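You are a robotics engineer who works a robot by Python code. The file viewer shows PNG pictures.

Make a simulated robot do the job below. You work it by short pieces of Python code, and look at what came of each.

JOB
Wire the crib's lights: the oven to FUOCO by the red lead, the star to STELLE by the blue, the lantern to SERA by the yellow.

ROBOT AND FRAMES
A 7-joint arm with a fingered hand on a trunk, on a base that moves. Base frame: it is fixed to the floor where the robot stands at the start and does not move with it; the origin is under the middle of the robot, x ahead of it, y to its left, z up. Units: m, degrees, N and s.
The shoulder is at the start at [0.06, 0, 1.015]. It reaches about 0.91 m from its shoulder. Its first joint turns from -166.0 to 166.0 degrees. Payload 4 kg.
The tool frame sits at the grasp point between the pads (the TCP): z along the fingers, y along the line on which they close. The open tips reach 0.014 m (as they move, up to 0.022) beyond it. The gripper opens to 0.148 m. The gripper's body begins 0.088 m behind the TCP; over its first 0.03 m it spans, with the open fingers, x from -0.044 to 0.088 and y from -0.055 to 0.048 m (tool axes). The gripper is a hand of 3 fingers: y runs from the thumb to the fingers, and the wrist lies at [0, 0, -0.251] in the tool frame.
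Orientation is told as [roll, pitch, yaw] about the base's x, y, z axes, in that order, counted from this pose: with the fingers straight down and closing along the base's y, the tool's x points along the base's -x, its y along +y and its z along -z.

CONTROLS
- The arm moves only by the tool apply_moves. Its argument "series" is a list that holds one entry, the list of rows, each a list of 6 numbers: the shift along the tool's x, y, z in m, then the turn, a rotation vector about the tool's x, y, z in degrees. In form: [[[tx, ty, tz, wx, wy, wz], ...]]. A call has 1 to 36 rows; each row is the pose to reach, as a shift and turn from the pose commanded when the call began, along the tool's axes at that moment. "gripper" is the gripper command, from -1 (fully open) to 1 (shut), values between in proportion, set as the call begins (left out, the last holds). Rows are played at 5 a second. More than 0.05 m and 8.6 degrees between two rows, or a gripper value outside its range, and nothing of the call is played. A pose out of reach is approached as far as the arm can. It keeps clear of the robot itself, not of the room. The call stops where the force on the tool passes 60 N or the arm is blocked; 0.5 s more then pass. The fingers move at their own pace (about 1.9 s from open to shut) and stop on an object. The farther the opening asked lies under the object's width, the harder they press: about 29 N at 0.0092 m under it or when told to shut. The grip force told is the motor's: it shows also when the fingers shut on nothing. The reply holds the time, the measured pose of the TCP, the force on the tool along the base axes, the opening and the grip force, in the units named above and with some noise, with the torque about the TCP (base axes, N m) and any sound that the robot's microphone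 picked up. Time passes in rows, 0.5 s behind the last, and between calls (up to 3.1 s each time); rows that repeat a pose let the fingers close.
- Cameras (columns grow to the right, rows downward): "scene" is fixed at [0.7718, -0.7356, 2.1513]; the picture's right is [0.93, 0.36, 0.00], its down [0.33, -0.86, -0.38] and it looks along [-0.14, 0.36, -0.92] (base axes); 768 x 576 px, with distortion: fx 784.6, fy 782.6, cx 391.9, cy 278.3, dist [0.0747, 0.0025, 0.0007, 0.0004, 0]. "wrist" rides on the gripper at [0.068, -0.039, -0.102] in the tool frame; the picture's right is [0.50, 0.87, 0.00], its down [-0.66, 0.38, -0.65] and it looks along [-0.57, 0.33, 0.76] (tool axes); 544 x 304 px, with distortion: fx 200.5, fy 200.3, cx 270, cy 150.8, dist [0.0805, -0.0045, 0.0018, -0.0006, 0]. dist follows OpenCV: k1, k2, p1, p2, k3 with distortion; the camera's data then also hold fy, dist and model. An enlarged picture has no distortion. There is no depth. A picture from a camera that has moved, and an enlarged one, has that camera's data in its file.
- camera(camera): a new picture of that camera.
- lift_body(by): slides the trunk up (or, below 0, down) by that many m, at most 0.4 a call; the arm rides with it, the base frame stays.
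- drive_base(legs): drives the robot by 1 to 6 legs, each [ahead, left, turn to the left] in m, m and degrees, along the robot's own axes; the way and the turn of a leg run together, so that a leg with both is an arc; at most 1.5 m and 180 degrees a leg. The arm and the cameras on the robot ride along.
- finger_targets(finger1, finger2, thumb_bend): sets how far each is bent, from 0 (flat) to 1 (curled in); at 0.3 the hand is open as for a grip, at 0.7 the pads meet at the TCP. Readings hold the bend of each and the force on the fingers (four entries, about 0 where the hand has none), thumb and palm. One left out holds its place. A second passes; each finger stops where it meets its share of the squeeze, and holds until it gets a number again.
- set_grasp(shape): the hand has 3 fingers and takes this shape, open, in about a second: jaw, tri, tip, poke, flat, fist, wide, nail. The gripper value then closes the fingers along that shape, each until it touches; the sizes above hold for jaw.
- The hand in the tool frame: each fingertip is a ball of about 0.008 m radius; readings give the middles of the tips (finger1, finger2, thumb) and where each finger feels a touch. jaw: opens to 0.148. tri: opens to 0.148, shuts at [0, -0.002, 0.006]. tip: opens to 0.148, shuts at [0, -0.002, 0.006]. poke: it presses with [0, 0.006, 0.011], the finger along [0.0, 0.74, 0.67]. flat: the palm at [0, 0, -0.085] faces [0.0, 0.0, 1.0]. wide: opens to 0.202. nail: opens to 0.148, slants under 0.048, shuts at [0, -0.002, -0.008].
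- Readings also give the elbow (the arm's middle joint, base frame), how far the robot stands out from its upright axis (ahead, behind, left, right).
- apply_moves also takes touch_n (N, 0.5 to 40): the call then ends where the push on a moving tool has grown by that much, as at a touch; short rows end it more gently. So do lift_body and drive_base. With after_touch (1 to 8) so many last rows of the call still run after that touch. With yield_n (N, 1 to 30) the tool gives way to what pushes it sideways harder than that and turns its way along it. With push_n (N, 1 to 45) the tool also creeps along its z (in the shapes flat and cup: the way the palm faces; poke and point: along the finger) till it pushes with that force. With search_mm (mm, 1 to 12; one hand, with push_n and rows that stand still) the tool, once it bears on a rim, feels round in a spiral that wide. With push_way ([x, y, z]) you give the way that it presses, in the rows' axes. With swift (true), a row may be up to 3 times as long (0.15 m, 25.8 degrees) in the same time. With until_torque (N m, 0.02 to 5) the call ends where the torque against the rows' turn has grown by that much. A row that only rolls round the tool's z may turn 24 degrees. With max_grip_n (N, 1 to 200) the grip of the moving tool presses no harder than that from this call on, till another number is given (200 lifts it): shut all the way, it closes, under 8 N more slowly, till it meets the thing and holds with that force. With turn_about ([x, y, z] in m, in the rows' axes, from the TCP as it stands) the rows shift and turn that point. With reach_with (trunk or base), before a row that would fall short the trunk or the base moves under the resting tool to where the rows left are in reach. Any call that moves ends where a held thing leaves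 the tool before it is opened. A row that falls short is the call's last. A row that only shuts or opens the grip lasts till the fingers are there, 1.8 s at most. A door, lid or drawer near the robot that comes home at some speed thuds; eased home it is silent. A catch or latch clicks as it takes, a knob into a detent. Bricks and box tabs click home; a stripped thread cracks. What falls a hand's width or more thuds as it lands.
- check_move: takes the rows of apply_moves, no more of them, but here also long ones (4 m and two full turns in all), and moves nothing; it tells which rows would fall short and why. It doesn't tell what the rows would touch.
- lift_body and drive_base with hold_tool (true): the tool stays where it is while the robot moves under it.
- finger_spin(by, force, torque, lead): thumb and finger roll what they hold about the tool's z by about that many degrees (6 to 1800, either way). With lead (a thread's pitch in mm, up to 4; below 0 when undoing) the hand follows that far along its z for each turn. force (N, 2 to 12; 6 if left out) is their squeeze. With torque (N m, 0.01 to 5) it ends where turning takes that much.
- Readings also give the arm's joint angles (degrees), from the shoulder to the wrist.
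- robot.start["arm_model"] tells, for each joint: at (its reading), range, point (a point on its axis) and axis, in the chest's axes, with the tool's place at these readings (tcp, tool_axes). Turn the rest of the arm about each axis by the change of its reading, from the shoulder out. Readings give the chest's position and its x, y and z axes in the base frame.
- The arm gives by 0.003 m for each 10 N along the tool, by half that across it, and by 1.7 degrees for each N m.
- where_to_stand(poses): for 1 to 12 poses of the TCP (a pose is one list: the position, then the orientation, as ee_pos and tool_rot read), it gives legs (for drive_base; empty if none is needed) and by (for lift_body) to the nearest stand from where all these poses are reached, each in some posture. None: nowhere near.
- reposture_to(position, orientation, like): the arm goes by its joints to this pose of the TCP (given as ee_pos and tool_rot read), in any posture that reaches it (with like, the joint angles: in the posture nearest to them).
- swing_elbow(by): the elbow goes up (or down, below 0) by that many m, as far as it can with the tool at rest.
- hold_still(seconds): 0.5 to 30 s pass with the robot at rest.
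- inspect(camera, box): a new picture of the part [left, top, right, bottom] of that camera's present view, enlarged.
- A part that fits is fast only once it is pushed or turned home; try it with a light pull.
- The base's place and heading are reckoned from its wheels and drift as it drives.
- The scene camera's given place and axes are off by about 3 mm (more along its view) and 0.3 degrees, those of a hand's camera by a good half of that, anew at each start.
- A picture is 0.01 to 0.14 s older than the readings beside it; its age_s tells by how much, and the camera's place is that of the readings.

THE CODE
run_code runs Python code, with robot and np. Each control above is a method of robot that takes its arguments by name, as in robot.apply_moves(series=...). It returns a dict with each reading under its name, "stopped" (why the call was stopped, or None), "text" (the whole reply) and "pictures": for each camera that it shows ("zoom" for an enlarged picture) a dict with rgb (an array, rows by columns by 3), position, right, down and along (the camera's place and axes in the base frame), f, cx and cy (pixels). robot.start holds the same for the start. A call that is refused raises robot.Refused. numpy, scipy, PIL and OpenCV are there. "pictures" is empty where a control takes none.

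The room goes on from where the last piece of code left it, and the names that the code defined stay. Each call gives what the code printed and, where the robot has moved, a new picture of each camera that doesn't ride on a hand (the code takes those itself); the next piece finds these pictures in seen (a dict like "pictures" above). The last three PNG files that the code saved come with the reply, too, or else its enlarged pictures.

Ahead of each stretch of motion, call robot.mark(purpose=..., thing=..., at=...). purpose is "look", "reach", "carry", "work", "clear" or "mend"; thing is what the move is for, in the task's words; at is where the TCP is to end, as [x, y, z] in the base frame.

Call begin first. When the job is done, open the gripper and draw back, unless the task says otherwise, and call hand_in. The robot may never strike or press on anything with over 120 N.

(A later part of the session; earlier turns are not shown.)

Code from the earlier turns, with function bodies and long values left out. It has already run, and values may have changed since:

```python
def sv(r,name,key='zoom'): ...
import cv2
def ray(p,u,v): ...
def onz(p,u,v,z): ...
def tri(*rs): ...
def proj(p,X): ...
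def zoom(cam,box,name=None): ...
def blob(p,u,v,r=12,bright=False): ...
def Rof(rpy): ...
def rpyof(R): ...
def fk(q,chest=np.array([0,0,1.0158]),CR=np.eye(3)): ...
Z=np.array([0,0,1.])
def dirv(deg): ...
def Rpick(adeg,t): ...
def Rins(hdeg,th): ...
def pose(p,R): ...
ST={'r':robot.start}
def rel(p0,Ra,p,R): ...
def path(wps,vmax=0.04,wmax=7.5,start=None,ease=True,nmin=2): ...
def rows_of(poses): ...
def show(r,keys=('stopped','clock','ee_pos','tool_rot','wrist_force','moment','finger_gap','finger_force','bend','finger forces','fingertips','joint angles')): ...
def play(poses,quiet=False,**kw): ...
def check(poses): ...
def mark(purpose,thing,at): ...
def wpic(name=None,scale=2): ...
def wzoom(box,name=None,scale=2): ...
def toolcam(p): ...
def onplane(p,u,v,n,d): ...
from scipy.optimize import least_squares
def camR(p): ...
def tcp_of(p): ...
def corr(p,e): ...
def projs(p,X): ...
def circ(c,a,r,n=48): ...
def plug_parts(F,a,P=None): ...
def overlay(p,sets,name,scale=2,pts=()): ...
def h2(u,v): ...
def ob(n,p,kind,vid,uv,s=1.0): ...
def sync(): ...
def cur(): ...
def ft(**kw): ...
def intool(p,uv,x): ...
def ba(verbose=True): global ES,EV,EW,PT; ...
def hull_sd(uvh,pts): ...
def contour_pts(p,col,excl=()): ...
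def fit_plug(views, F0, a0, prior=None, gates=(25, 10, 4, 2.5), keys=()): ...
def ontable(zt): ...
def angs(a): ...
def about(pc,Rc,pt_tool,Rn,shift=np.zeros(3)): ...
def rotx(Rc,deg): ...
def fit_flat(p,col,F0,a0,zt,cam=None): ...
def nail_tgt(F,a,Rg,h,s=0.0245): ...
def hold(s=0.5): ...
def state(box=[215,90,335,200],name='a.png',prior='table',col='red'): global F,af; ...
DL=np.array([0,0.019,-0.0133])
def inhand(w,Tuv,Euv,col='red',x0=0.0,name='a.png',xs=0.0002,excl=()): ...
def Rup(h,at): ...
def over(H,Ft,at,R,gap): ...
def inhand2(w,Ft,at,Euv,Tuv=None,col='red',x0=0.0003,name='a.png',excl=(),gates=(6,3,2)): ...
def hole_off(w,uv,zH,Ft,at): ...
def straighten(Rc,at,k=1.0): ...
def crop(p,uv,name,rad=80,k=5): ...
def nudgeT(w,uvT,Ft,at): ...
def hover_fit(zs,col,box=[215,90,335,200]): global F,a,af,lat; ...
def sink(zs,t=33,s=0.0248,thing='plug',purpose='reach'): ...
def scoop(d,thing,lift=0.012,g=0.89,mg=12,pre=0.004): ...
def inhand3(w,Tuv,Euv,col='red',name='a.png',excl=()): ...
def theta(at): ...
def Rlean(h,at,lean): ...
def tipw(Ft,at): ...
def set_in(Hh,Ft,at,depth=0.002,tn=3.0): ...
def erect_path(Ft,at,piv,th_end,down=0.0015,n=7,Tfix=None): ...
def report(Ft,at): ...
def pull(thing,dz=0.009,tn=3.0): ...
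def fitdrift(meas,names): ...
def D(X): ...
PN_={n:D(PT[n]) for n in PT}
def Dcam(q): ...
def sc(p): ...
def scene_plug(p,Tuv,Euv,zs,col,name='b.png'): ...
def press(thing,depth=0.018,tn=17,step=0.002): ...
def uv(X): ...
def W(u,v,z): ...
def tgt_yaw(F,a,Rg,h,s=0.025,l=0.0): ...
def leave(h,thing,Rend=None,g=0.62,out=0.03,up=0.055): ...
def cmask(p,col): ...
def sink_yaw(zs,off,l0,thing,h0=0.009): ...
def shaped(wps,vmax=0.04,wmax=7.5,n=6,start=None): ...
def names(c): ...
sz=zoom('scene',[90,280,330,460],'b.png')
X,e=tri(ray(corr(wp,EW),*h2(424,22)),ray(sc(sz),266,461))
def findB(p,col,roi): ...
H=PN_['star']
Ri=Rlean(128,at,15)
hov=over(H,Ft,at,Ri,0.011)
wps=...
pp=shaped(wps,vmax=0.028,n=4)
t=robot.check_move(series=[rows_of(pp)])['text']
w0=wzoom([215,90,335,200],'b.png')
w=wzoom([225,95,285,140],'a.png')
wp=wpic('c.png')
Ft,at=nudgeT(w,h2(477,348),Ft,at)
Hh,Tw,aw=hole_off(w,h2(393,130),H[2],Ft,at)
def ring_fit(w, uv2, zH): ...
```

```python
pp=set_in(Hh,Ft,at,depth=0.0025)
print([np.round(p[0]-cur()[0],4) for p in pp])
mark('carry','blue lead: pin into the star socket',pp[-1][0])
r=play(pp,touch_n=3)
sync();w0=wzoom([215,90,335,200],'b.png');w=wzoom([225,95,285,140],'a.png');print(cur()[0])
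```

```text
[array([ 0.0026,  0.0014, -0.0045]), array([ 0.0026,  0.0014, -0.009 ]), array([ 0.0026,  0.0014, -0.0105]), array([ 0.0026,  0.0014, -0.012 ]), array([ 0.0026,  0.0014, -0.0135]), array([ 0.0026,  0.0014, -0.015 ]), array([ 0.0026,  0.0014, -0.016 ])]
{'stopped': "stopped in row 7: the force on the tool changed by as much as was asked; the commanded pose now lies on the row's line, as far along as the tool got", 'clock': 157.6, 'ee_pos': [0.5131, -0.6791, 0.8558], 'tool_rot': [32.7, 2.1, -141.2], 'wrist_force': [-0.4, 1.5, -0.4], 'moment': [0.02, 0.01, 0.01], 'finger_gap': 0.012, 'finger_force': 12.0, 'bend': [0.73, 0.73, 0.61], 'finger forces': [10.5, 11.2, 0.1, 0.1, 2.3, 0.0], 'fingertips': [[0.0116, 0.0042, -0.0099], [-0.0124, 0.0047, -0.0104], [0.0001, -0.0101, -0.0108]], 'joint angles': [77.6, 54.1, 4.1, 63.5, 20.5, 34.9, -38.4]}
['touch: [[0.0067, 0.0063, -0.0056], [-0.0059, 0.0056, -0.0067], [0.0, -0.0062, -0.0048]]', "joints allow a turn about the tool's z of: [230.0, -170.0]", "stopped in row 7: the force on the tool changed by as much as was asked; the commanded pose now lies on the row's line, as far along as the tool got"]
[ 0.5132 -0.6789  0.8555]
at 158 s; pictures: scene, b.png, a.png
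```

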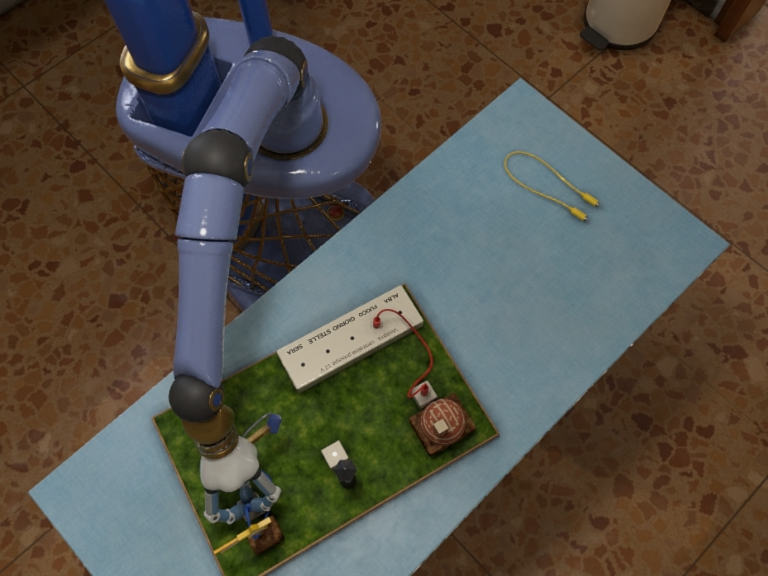

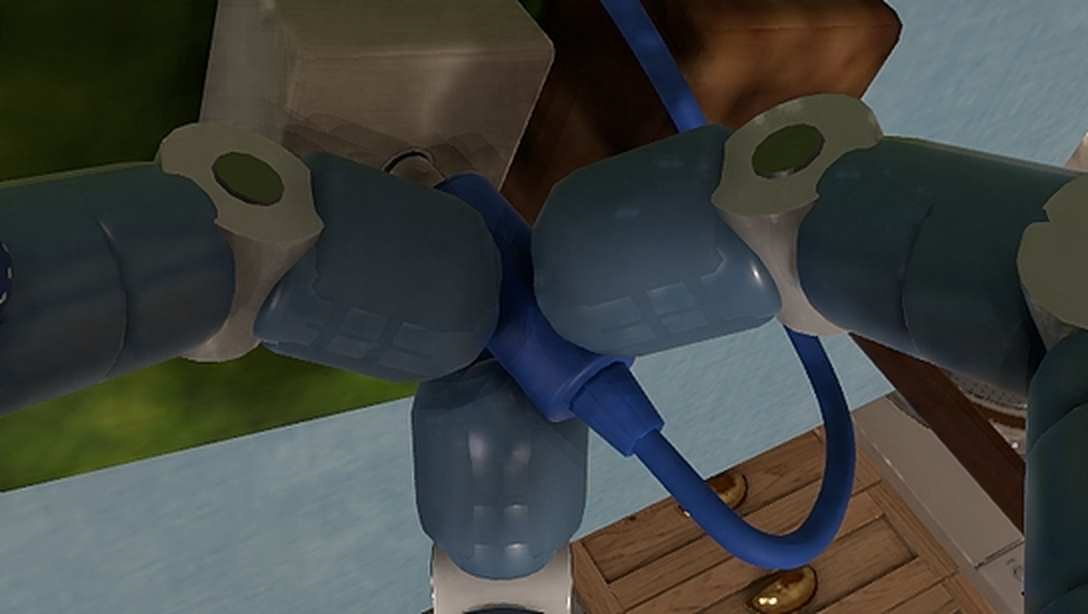

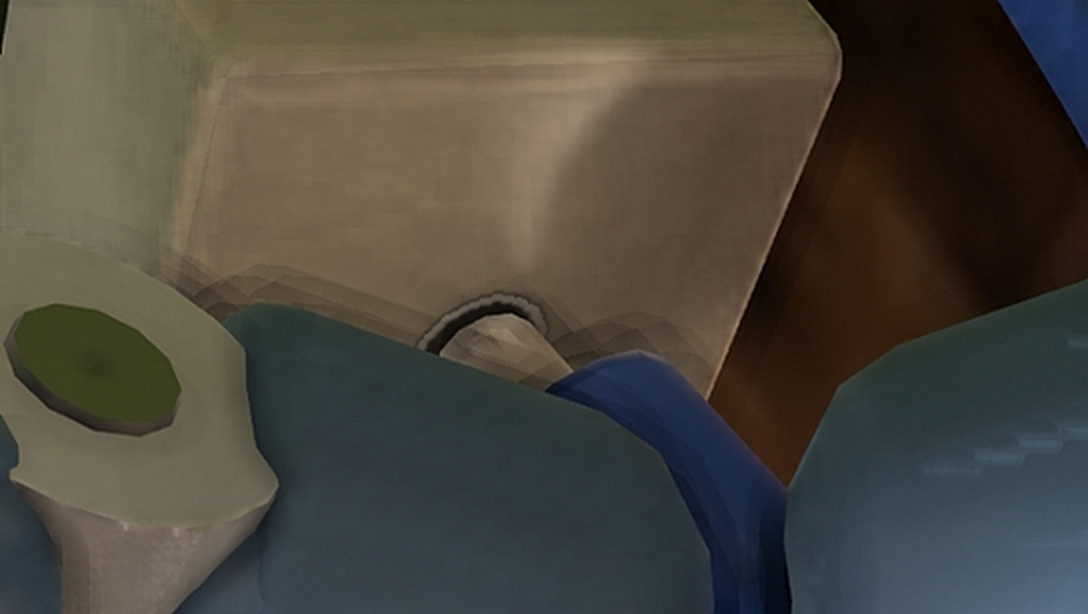

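```python
def erect(thing,th=27,side=-0.005,n=5,down=0.001,g=0.96,mg=13):
    global Ft,at
    atb=at.copy();atb[0]=side;atb/=np.linalg.norm(atb);Ftb=(Ft+0.0075*at)-0.0075*atb
    pp,Ft,at=erect_path(Ftb,atb,Ftb-0.021*atb,th,down=down,n=n)
    mark('work',thing+': stand the plug upright',pp[-1][0])
    r=play(pp,gripper=g,max_grip_n=mg);sync();return r
Ft,at=nudgeT(w,h2(484,357),Ft,at);print(Ft,at,theta(at))
r=erect('blue lead in the star socket')
w0=wzoom([215,90,335,200],'b.png');w=wzoom([225,95,285,140],'a.png');print(cur()[0])
overlay(corr(toolcam(w0),EW),plug_parts(Ft,at),'b.png')
```

```text
[-0.0006 -0.0084  0.0089] [-0.0226 -0.6835  0.7296] 43.131067671462
{'stopped': None, 'clock': 158.9, 'ee_pos': [0.5109, -0.6735, 0.8584], 'tool_rot': [27.5, 0.6, -140.7], 'wrist_force': [1.2, -2.0, 2.8], 'moment': [-0.04, -0.02, 0.01], 'finger_gap': 0.0119, 'finger_force': 13.1, 'bend': [0.73, 0.73, 0.91], 'finger forces': [10.9, 10.9, 0.0, 0.1, 1.4, 0.1], 'fingertips': [[0.0123, 0.0038, -0.0102], [-0.0124, 0.0047, -0.0104], [0.0002, -0.008, -0.0117]], 'joint angles': [74.2, 55.3, -0.4, 58.6, 17.1, 42.1, -33.8]}
['touch: [[0.0062, 0.0056, -0.0059], [-0.006, 0.0059, -0.0059], [0.0005, -0.003, -0.0061]]', "joints allow a turn about the tool's z of: [220.0, -170.0]"]
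[ 0.5088 -0.6742  0.8568]
at 159 s; pictures: scene, a.png, b.png
```

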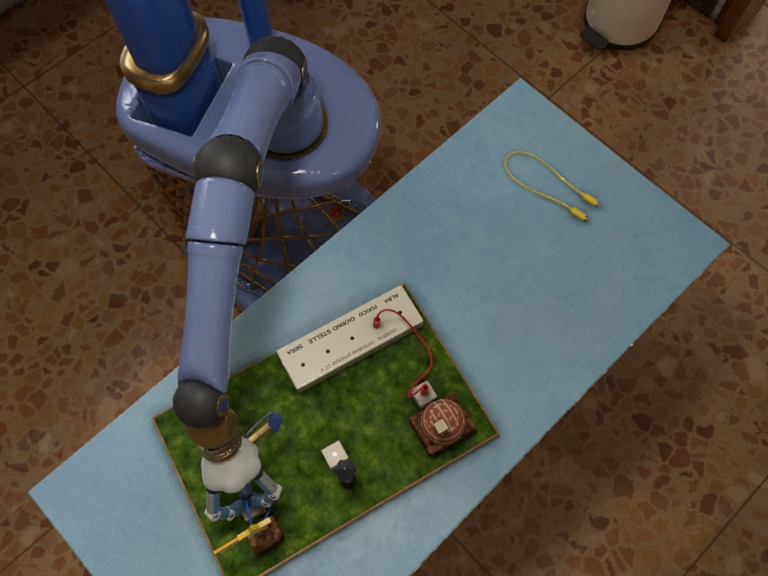

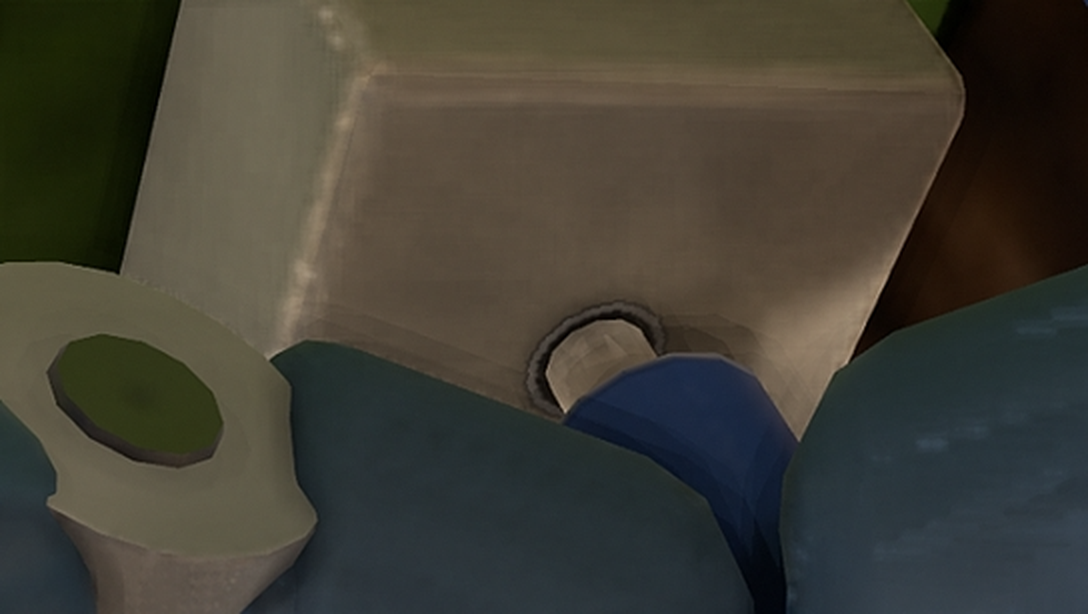

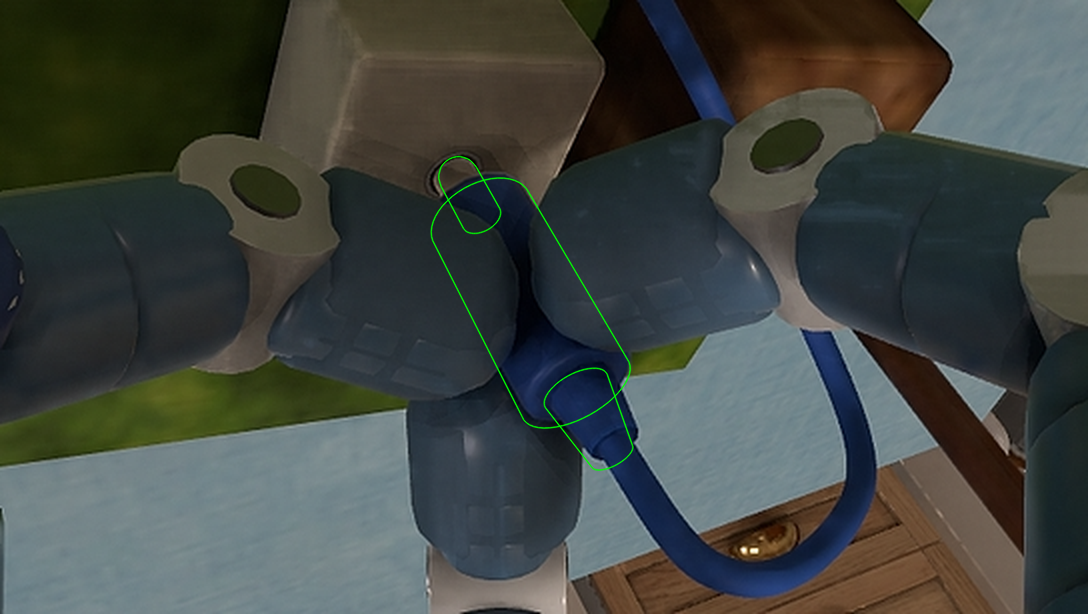

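```python
def press(thing,depth=0.018,tn=17,step=0.002,**kw):
    pc,Rc=cur()
    pp=[(pc-Z*z,Rc) for z in [0.0005]+list(np.arange(step,depth+1e-5,step))]
    mark('work',thing+': press home',pc-Z*0.007)
    r=play(pp,touch_n=tn,**kw);sync();print('went',cur()[0]-pc);return r
r=press('blue lead: plug in the star socket',depth=0.014,tn=18,max_grip_n=19)
w0=wzoom([215,90,335,200],'b.png');w=wzoom([225,95,285,140],'a.png')
```

```text
{'stopped': None, 'clock': 160.7, 'ee_pos': [0.5113, -0.6745, 0.8496], 'tool_rot': [27.6, 0.3, -140.9], 'wrist_force': [-1.4, -1.7, 13.1], 'moment': [-0.03, -0.01, 0.01], 'finger_gap': 0.012, 'finger_force': 19.2, 'bend': [0.73, 0.73, 0.91], 'finger forces': [17.7, 18.7, 0.0, 0.0, 7.9, 0.0], 'fingertips': [[0.0125, 0.0057, -0.0104], [-0.0124, 0.0047, -0.0104], [0.0003, -0.0082, -0.0132]], 'joint angles': [74.3, 55.9, -0.2, 59.1, 17.2, 40.8, -34.2]}
['touch: [[0.0059, 0.0062, -0.0034], [-0.0061, 0.0062, -0.0051], [-0.0001, -0.0015, -0.0067]]', "joints allow a turn about the tool's z of: [220.0, -170.0]", 'heard: snap']
went [ 0.0002 -0.0006 -0.0087]
at 161 s; pictures: scene, b.png, a.png
```

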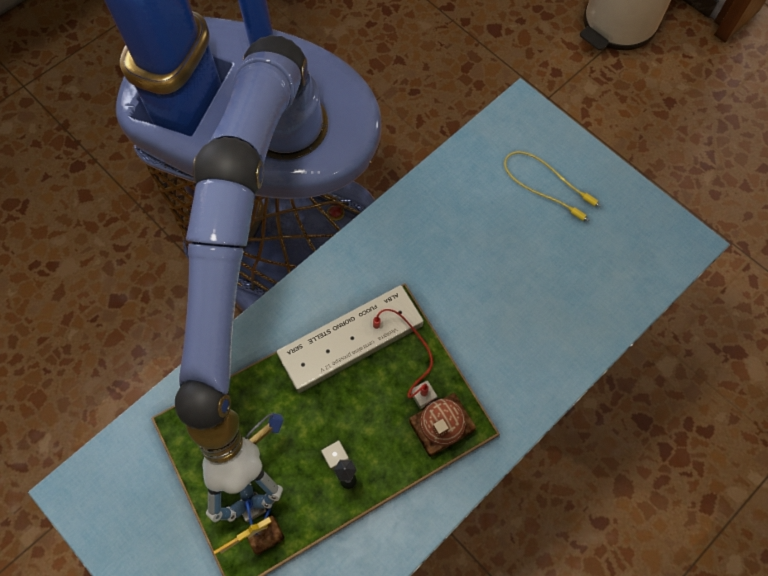

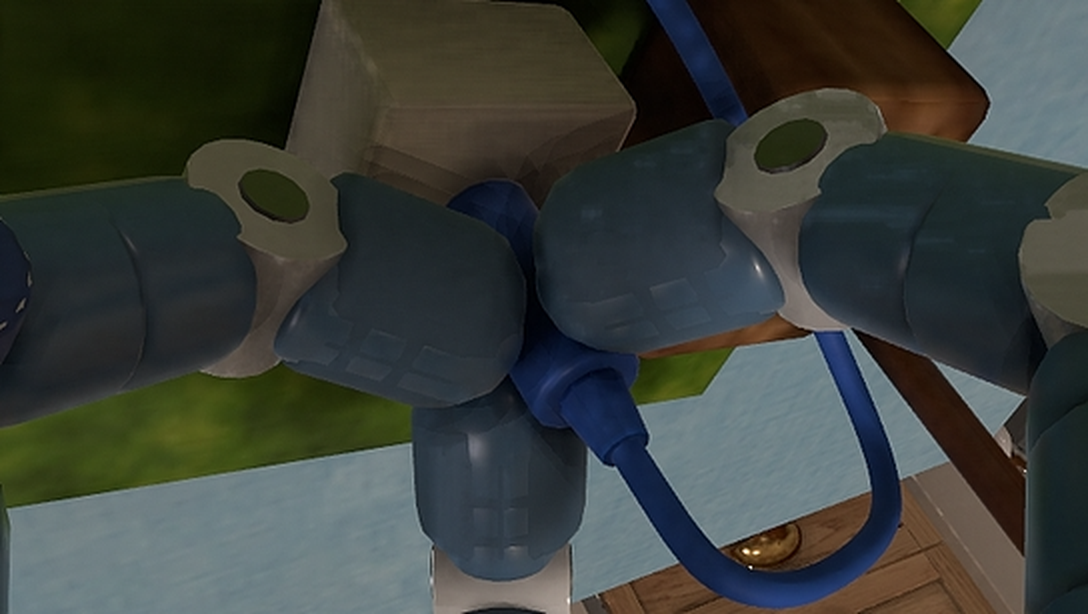

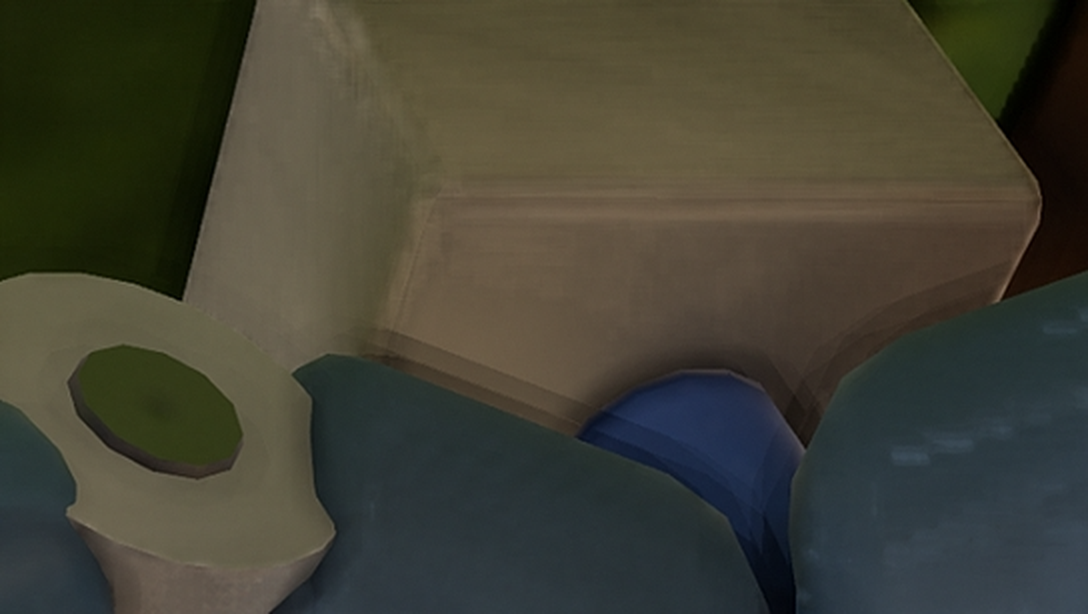

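```python
def tug(thing,dz=0.0135):
    pc,Rc=cur();f0=max(0,ST['r']['wrist_force'][2]);dz=f0/2000+0.0065
    zs=list(np.linspace(0,f0/2200,3)[1:])+list(np.arange(f0/2200+0.0015,dz,0.0015))
    mark('work',thing+': light pull',pc+Z*0.003)
    r=play([(pc+Z*z,Rc) for z in zs],touch_n=f0+3.0);sync();print('went',cur()[0]-pc);return r
r=tug('blue lead: plug in the star socket')
w=wzoom([225,95,285,140],'a.png');w0=wzoom([215,90,335,200],'b.png')
```

```text
{'stopped': None, 'clock': 162.4, 'ee_pos': [0.5102, -0.6739, 0.8502], 'tool_rot': [27.1, 0.5, -140.9], 'wrist_force': [0.2, 1.6, -8.0], 'moment': [0.02, 0.05, 0.0], 'finger_gap': 0.0108, 'finger_force': 19.2, 'bend': [0.73, 0.73, 0.9], 'finger forces': [15.1, 14.6, 0.0, 0.0, 7.9, 0.0], 'fingertips': [[0.0121, 0.0039, -0.0096], [-0.0118, 0.0048, -0.0102], [0.0002, -0.0092, -0.0115]], 'joint angles': [74.3, 56.0, -0.3, 58.3, 17.1, 42.0, -33.9]}
['touch: [[0.0052, 0.006, -0.0047], [-0.0063, 0.006, -0.0043], [0.0004, -0.0035, -0.0054]]', "joints allow a turn about the tool's z of: [220.0, -170.0]"]
went [ 0.0001 -0.0006  0.0031]
at 162 s; pictures: scene, a.png, b.png
```

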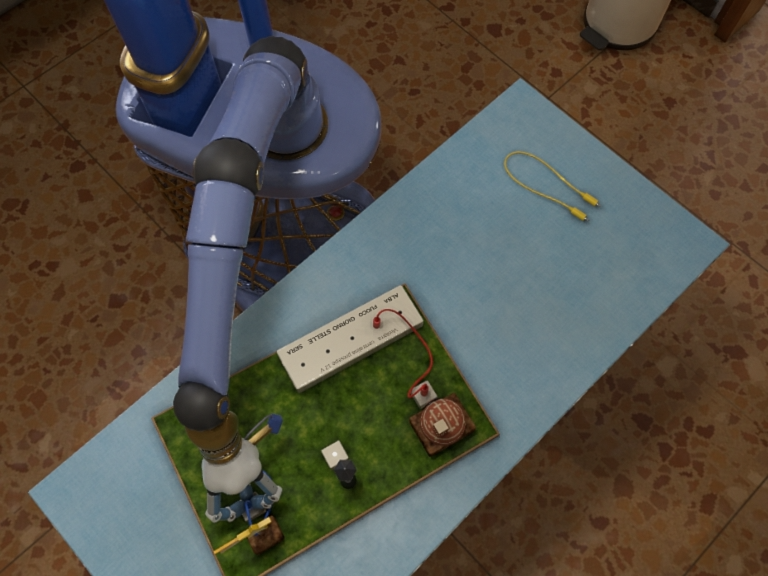

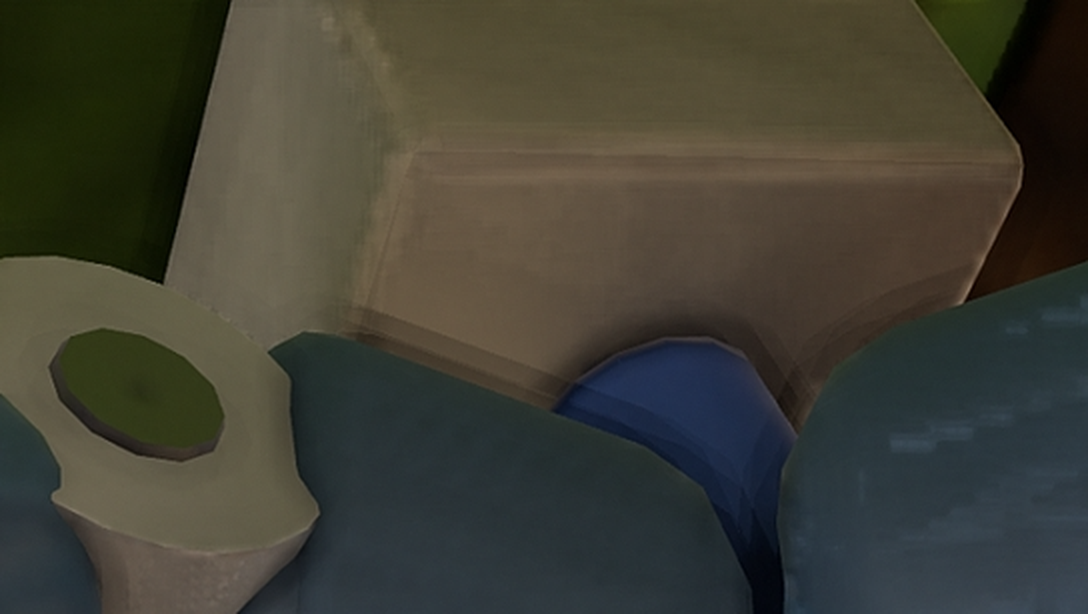

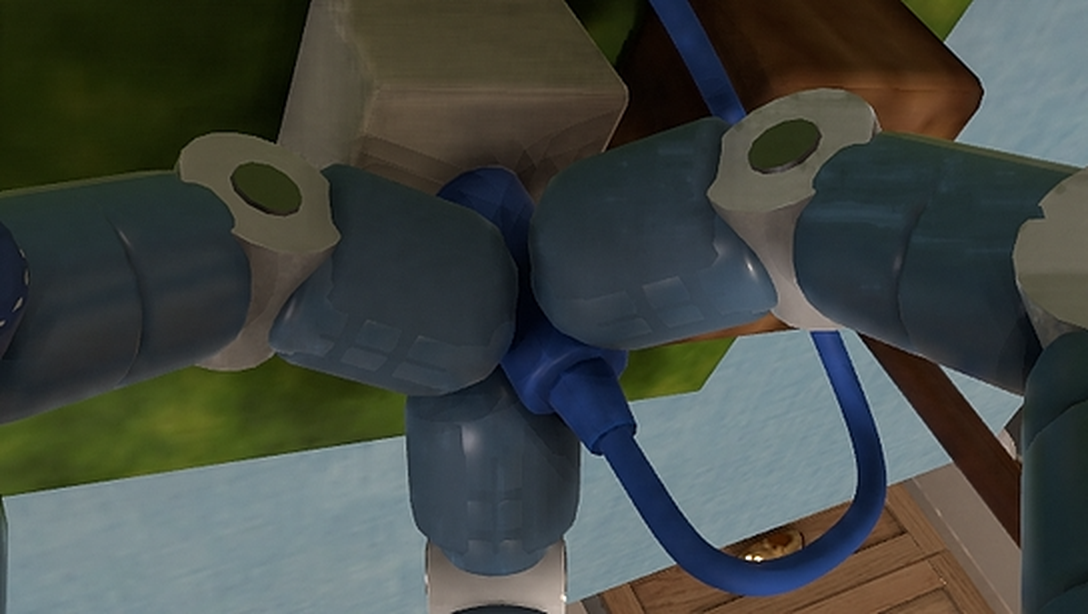

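```python
ZG=0.8115
wp=wpic('a.png');sz=zoom('scene',[140,370,320,505],'b.png')
q=corr(wp,EW);m=cmask(wp,'blue')
for u in (0,20,40,60,80,110,140,170,200,230):
    vs=np.nonzero(m[:110,u])[0]
    if len(vs):print(u,vs.mean(),uv(onz(q,u,vs.mean(),ZG+0.002)))
```

```text
20 106.5 [-0.4203  0.1128]
40 101.0 [-0.4169  0.1192]
60 93.0 [-0.4119  0.1264]
80 85.5 [-0.4071  0.1337]
110 72.5 [-0.3988  0.1453]
140 59.5 [-0.3903  0.1573]
170 47.0 [-0.3819  0.1699]
200 38.0 [-0.375   0.1831]
230 38.5 [-0.3722  0.198 ]
at 162 s; pictures: a.png, b.png
```

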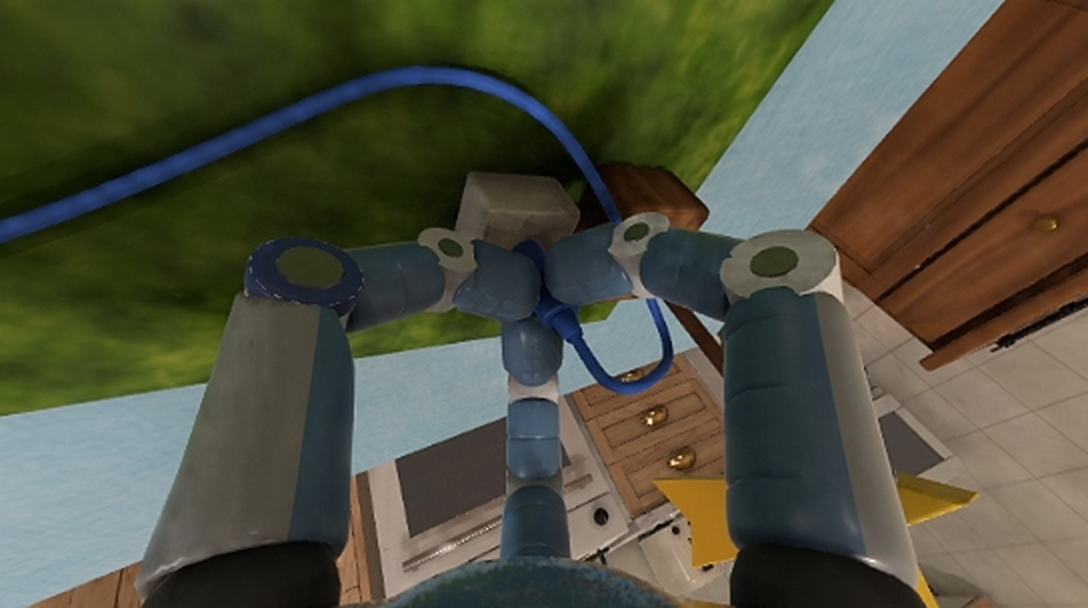

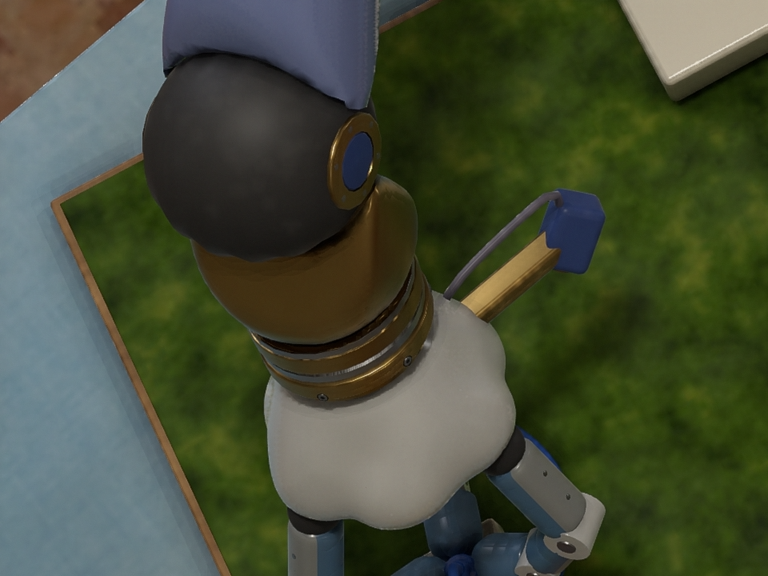

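```python
pc,Rc=cur();hv=dirv(129)
lead=[(pc-Z*0.002+0.001*hv,Rc),(pc+0.006*hv+Z*0.002,Rc),(pc+0.016*hv+Z*0.012,Rc)]
end=W(-0.41,0.10,0.90)
pp=lead+path([(pc+0.045*hv+Z*0.04,Rpick(137,-20)),(end,Rpick(165,6))],vmax=0.025,wmax=7,start=lead[-1]);print(len(pp))
t=robot.check_move(series=[rows_of(pp)])['text'];print(t)
assert t.startswith('every row is in reach')
mark('clear','blue lead: plug in the star socket',end)
r=play(pp,gripper=0.64);sync()
wp=wpic('a.png');sz=zoom('scene',[120,370,320,520],'b.png')
```

```text
12
every row is in reach
fingertips at the last pose, as now bent (base frame): [[0.428, -0.584, 0.912], [0.422, -0.607, 0.913], [0.413, -0.592, 0.916]]
{'stopped': None, 'clock': 165.5, 'ee_pos': [0.4198, -0.5942, 0.9049], 'tool_rot': [-6.0, -0.1, -105.1], 'wrist_force': [0.3, 0.3, -0.9], 'moment': [-0.01, -0.03, -0.02], 'finger_gap': 0.0257, 'finger_force': 0.1, 'bend': [0.68, 0.68, 0.56], 'finger forces': [0.0, 0.0, 0.0, 0.1, 0.0, 0.0], 'fingertips': [[0.0173, 0.0097, -0.0075], [-0.0192, 0.0106, -0.0085], [-0.0002, -0.0218, -0.0083]], 'joint angles': [72.5, 56.6, -3.8, 43.0, -2.2, 83.4, -59.3]}
["joints allow a turn about the tool's z of: [250.0, -120.0]"]
at 165 s; pictures: scene, a.png, b.png
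```

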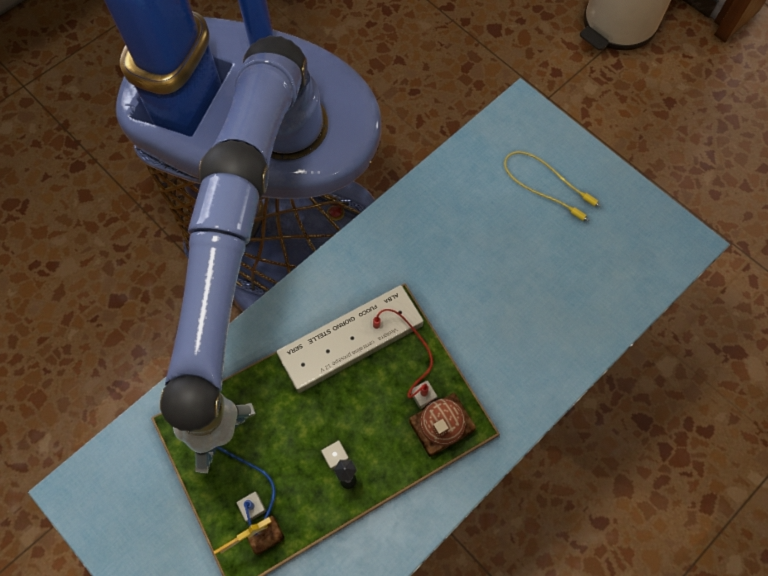

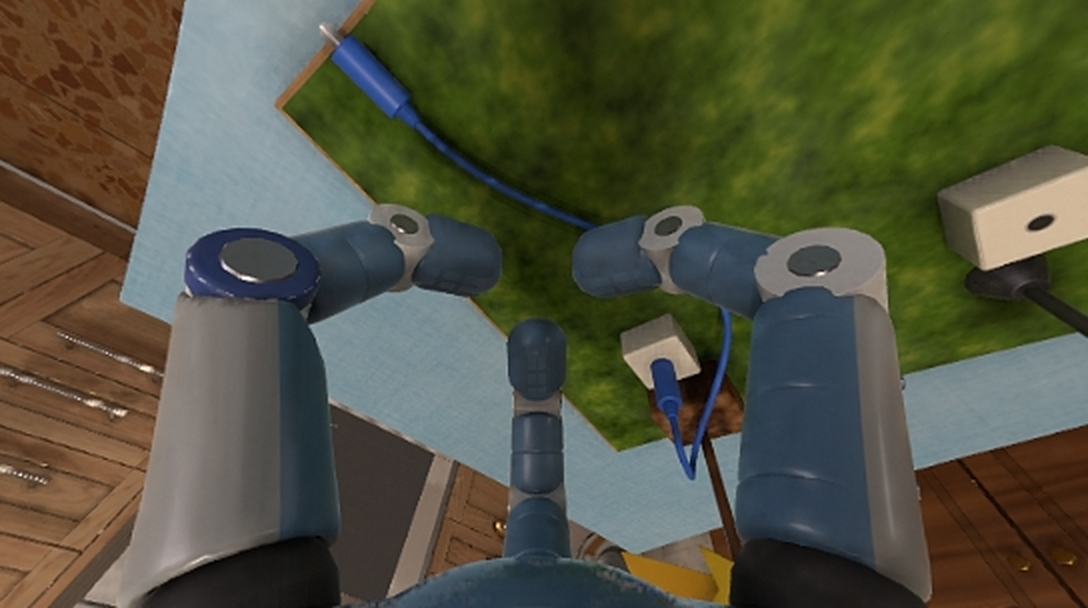

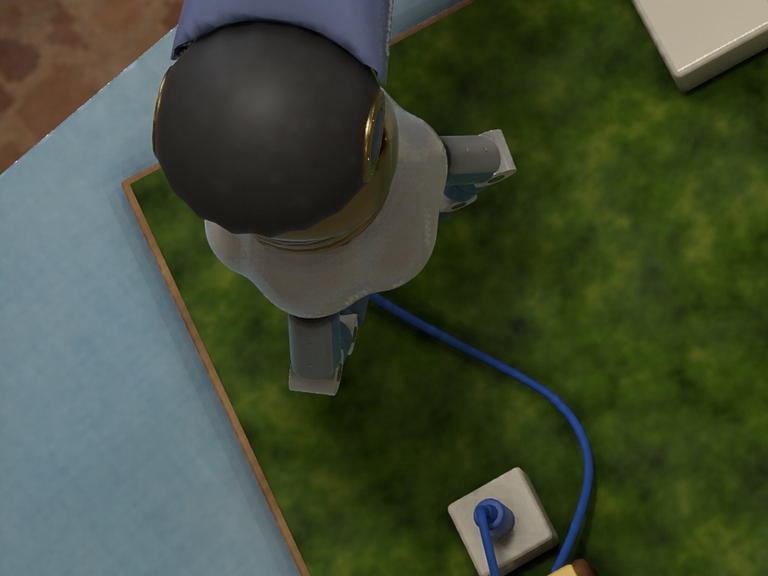

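```python
w=wzoom([130,0,250,75],'b.png');q=corr(w,EW);qq=corr(wp,EW)
T_=onz(qq,*h2(326,30),ZG+0.0065);E_=onz(qq,*h2(416,124),ZG+0.0065);a0=(T_-E_)/np.linalg.norm(T_-E_);print(np.linalg.norm(T_-E_))
Ff,aff,e=fit_plug([(q,contour_pts(w,'blue'))],T_-0.0075*a0,a0,prior=lambda F,a:[a[2]/0.002],gates=(10,5,3,2));print('free',Ff,angs(aff),e,uv(Ff))
F,af,e=fit_flat(w,'blue',Ff,aff,ZG);print(F,angs(af),e,uv(F))
overlay(q,plug_parts(F,af),'a.png')
print('corner',uv(onz(qq,*h2(276,105),0.8125)),'lantern hole',onz(qq,*h2(1042,223),0.837),PN_['lantern'])
a=af.copy();a[2]=0;a/=np.linalg.norm(a);lat=np.cross(Z,a);ad=angs(a)[0]%360
Rg=Rpick(ad,33);hov=nail_tgt(F,a,Rg,ZG+0.023,s=0.025);p0_=nail_tgt(F,a,Rg,ZG+0.008)
pp=path([(hov,Rg)],vmax=0.03)
for k in (0,12,16,20):
    pk,Rk=about(p0_,Rg,DL,rotx(Rg,k),Z*0.012*(k>0));print(k,np.linalg.norm(pk-0.251*Rk[:,2]-np.array([0.274,0,1.015])))
    check(pp+[(p0_,Rg),(pk,Rk)])
```

```text
0.04374448894479294
free [ 0.3203 -0.5697  0.8152] (147.2, 0.0) [(226, 1.23)] [-0.4518  0.0072]
[ 0.3216 -0.5691  0.818 ] (147.5, 0.0) [(273, 1.5)] [-0.4505  0.0078]
corner [-0.498   0.0026] lantern hole [ 0.6037 -0.5531  0.837 ] [ 0.6025 -0.5519  0.8371]
0 0.6713035466325031
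would fall short: row 5, 6, 7, 8 (row 5: the arm is stretched; short by 0.008 m and 2.0 degrees; no clear posture reaches the last pose from here; it does with the base 0.0 m ahead and -0.1 to the left; it does with the tool turned by [-13.0, -4.0, 6.0] degrees about the base axes; with reach_with the robot looks for a place from which the rows are in reach)
fingertips at the last pose, as now bent (base frame): [[0.352, -0.565, 0.819], [0.332, -0.597, 0.819], [0.321, -0.566, 0.836]]
12 0.7019737612355349
would fall short: row 5, 6, 7, 8 (row 5: the arm is stretched; short by 0.008 m and 2.0 degrees; no clear posture reaches the last pose from here; it does with the base 0.0 m ahead and -0.1 to the left; it does with the tool turned by [-24.0, -10.0, 15.0] degrees about the base axes; with reach_with the robot looks for a place from which the rows are in reach)
fingertips at the last pose, as now bent (base frame): [[0.353, -0.565, 0.833], [0.333, -0.597, 0.834], [0.324, -0.569, 0.855]]
16 0.7115049863897248
would fall short: row 5, 6, 7, 8 (row 5: the arm is stretched; short by 0.008 m and 2.0 degrees; no clear posture reaches the last pose from here; it does with the base 0.0 m ahead and -0.1 to the left; it does with the tool turned by [-23.0, -10.0, 16.0] degrees about the base axes; with reach_with the robot looks for a place from which the rows are in reach)
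fingertips at the last pose, as now bent (base frame): [[0.353, -0.565, 0.834], [0.333, -0.597, 0.834], [0.326, -0.57, 0.858]]
20 0.7206924127381815
would fall short: row 5, 6, 7, 8 (row 5: the arm is stretched; short by 0.008 m and 2.0 degrees; no clear posture reaches the last pose from here; it does with the base 0.0 m ahead and -0.2 to the left; it does with the tool turned by [-22.0, -11.0, 17.0] degrees about the base axes; with reach_with the robot looks for a place from which the rows are in reach)
fingertips at the last pose, as now bent (base frame): [[0.353, -0.566, 0.835], [0.333, -0.597, 0.835], [0.327, -0.571, 0.86]]
at 165 s; pictures: scene, b.png, a.png
```

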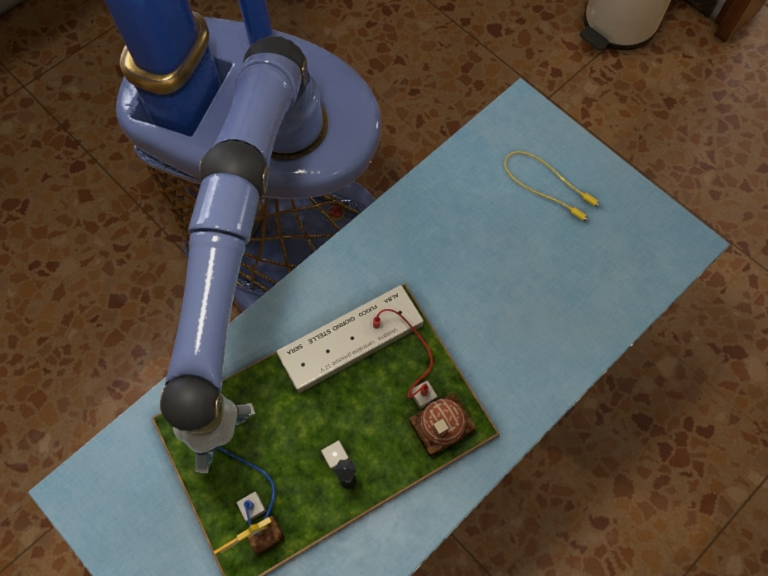

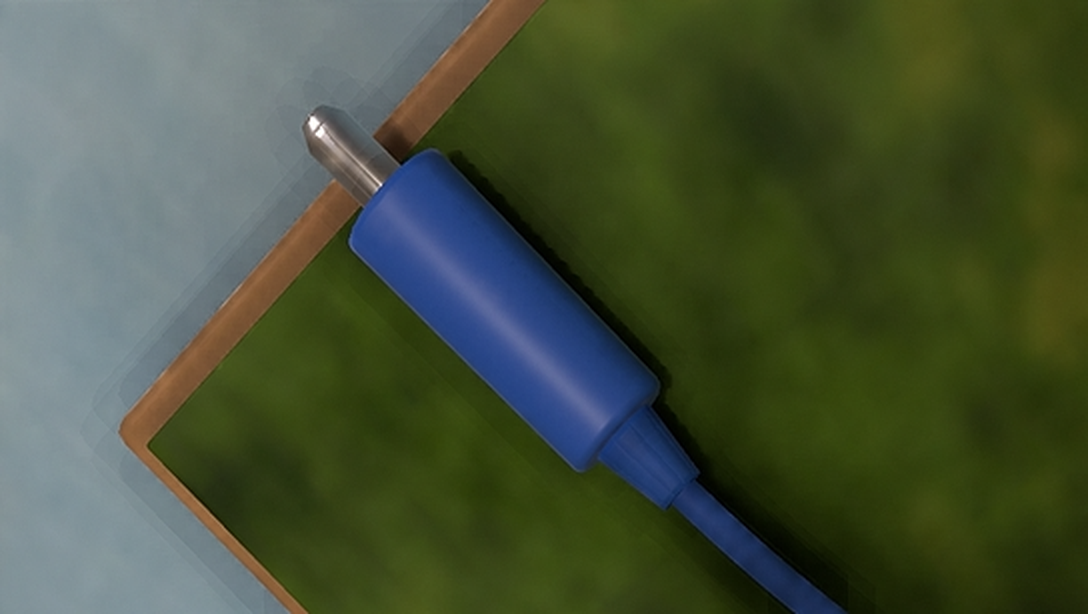

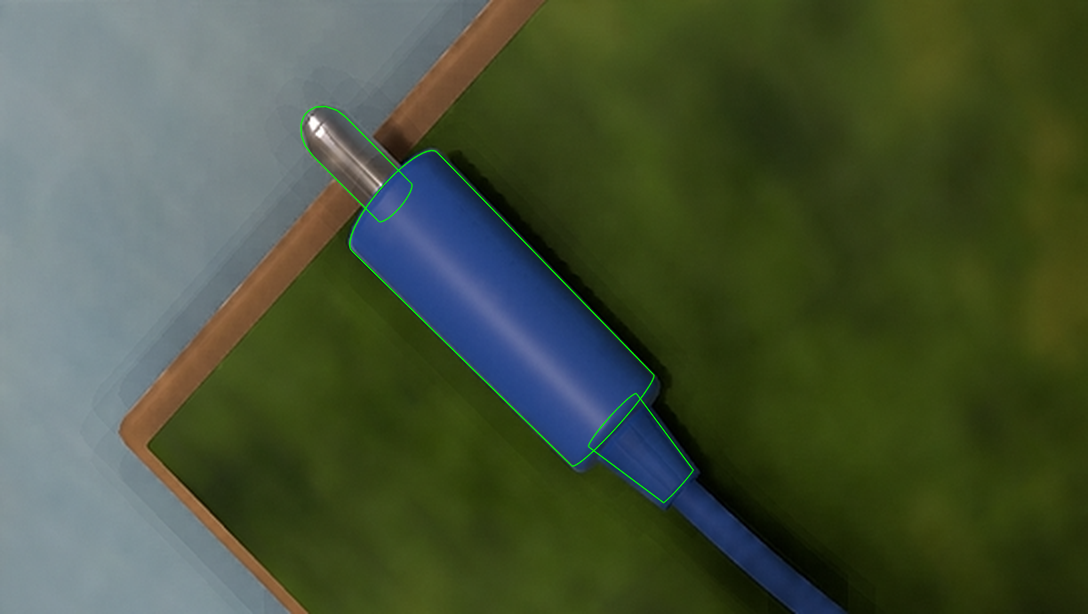

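```python
def chk_shift(wps,s,label):
    pp=[(p-s,R_) for p,R_ in wps]
    t=robot.check_move(series=[rows_of(pp)])['text'];print(label,':',t.split('\n')[0][:330])
Ftn=np.array([0,-0.0085,0.009]);atn=np.array([0,-0.725,0.689])
def ins(n,h):
    Ri=Rlean(h,atn,14);p=over(PN_[n],Ftn,atn,Ri,0.008);return [(p,Ri),(p-Z*0.022,Rpick(h,-27))]
for s in (np.array([-0.043,-0.08,0]),np.array([-0.052,-0.097,0]),np.array([-0.07,-0.132,0])):
    print('shift',s)
    pick=[(hov,Rg),(p0_,Rg),about(p0_,Rg,DL,rotx(Rg,14),Z*0.012)]
    chk_shift(pick,s,'pick')
    for h in (115,130):
        chk_shift(pick+[(W(-0.33,0.05,0.92),Rpick(135,5))]+ins('STELLE',h),s,'STELLE %d'%h)
    chk_shift([(W(-0.33,0.05,0.92),Rpick(135,5))]+ins('SERA',120),s,'SERA')
    chk_shift([(W(-0.33,0.05,0.92),Rpick(135,5))]+ins('lantern',135),s,'lantern')
```

```text
shift [-0.043 -0.08   0.   ]
pick : every row is in reach
STELLE 115 : every row is in reach
STELLE 130 : every row is in reach
SERA : every row is in reach
lantern : every row is in reach
shift [-0.052 -0.097  0.   ]
pick : every row is in reach
STELLE 115 : every row is in reach
STELLE 130 : every row is in reach
SERA : every row is in reach
lantern : every row is in reach
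shift [-0.07  -0.132  0.   ]
pick : every row is in reach
STELLE 115 : every row is in reach
STELLE 130 : every row is in reach
SERA : every row is in reach
lantern : every row is in reach
at 165 s; pictures: scene
```

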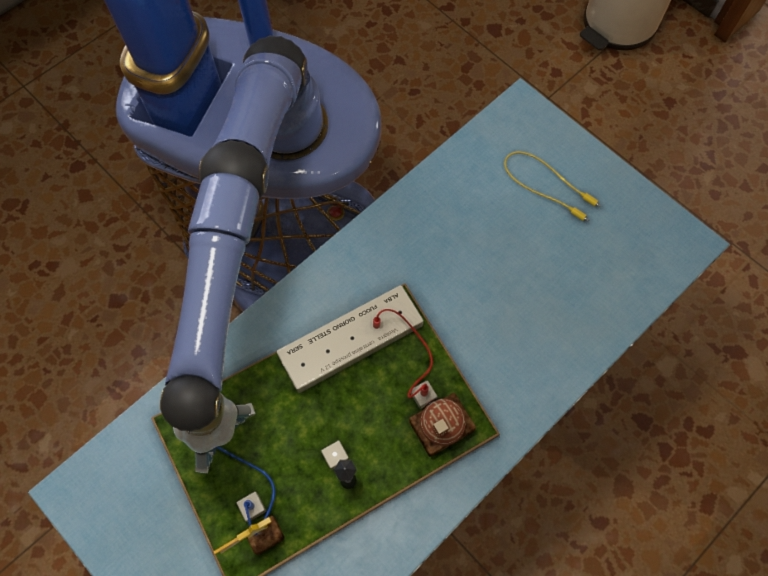

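```python
pc_before=cur()[0].copy();wp_before=wp
mark('reach','blue lead: second plug (step along the table for reach)',pc_before)
r=robot.drive_base(legs=[[-0.06,-0.112,0]],hold_tool=True);ST['r']=r;print(r['text'])
sync();wp=wpic('a.png');w=wzoom([130,0,250,75],'b.png');print(cur()[0],pc_before)
```

```text
clock: 168.6
ee_pos: [0.4187, -0.5955, 0.9035]
tool_rot: [-6.1, -0.1, -105.1]
wrist_force: [-0.2, 0.4, -0.9]
moment: [0.0, 0.0, -0.02]
finger_gap: 0.0257
finger_force: 0.1
shape: nail
bend: [0.68, 0.68, 0.56]
finger forces: [0.1, 0.0, 0.0, 0.0, 0.0, 0.1]
fingertips: [[0.0173, 0.0097, -0.0075], [-0.0192, 0.0106, -0.0085], [-0.0002, -0.0218, -0.0083]]
joint angles: [62.2, 37.8, -3.6, 78.0, -2.8, 68.1, -48.9]
elbow: [0.3218, -0.3221, 1.2588]
trunk travel left (down, up): [-0.451, 0.139]
robot x, y, heading: [0.1565, -0.1065, -0.2]
stands out: [0.347, 0.327, 0.314, 0.558]
chest position: [0.1527, -0.1111, 1.0152]
chest axes: [[1.0, -0.0031, 0.0002], [0.0031, 1.0, 0.0005], [-0.0002, -0.0005, 1.0]]
[ 0.4184 -0.596   0.9019] [ 0.4195 -0.5958  0.9037]
at 169 s; pictures: scene, a.png, b.png
```

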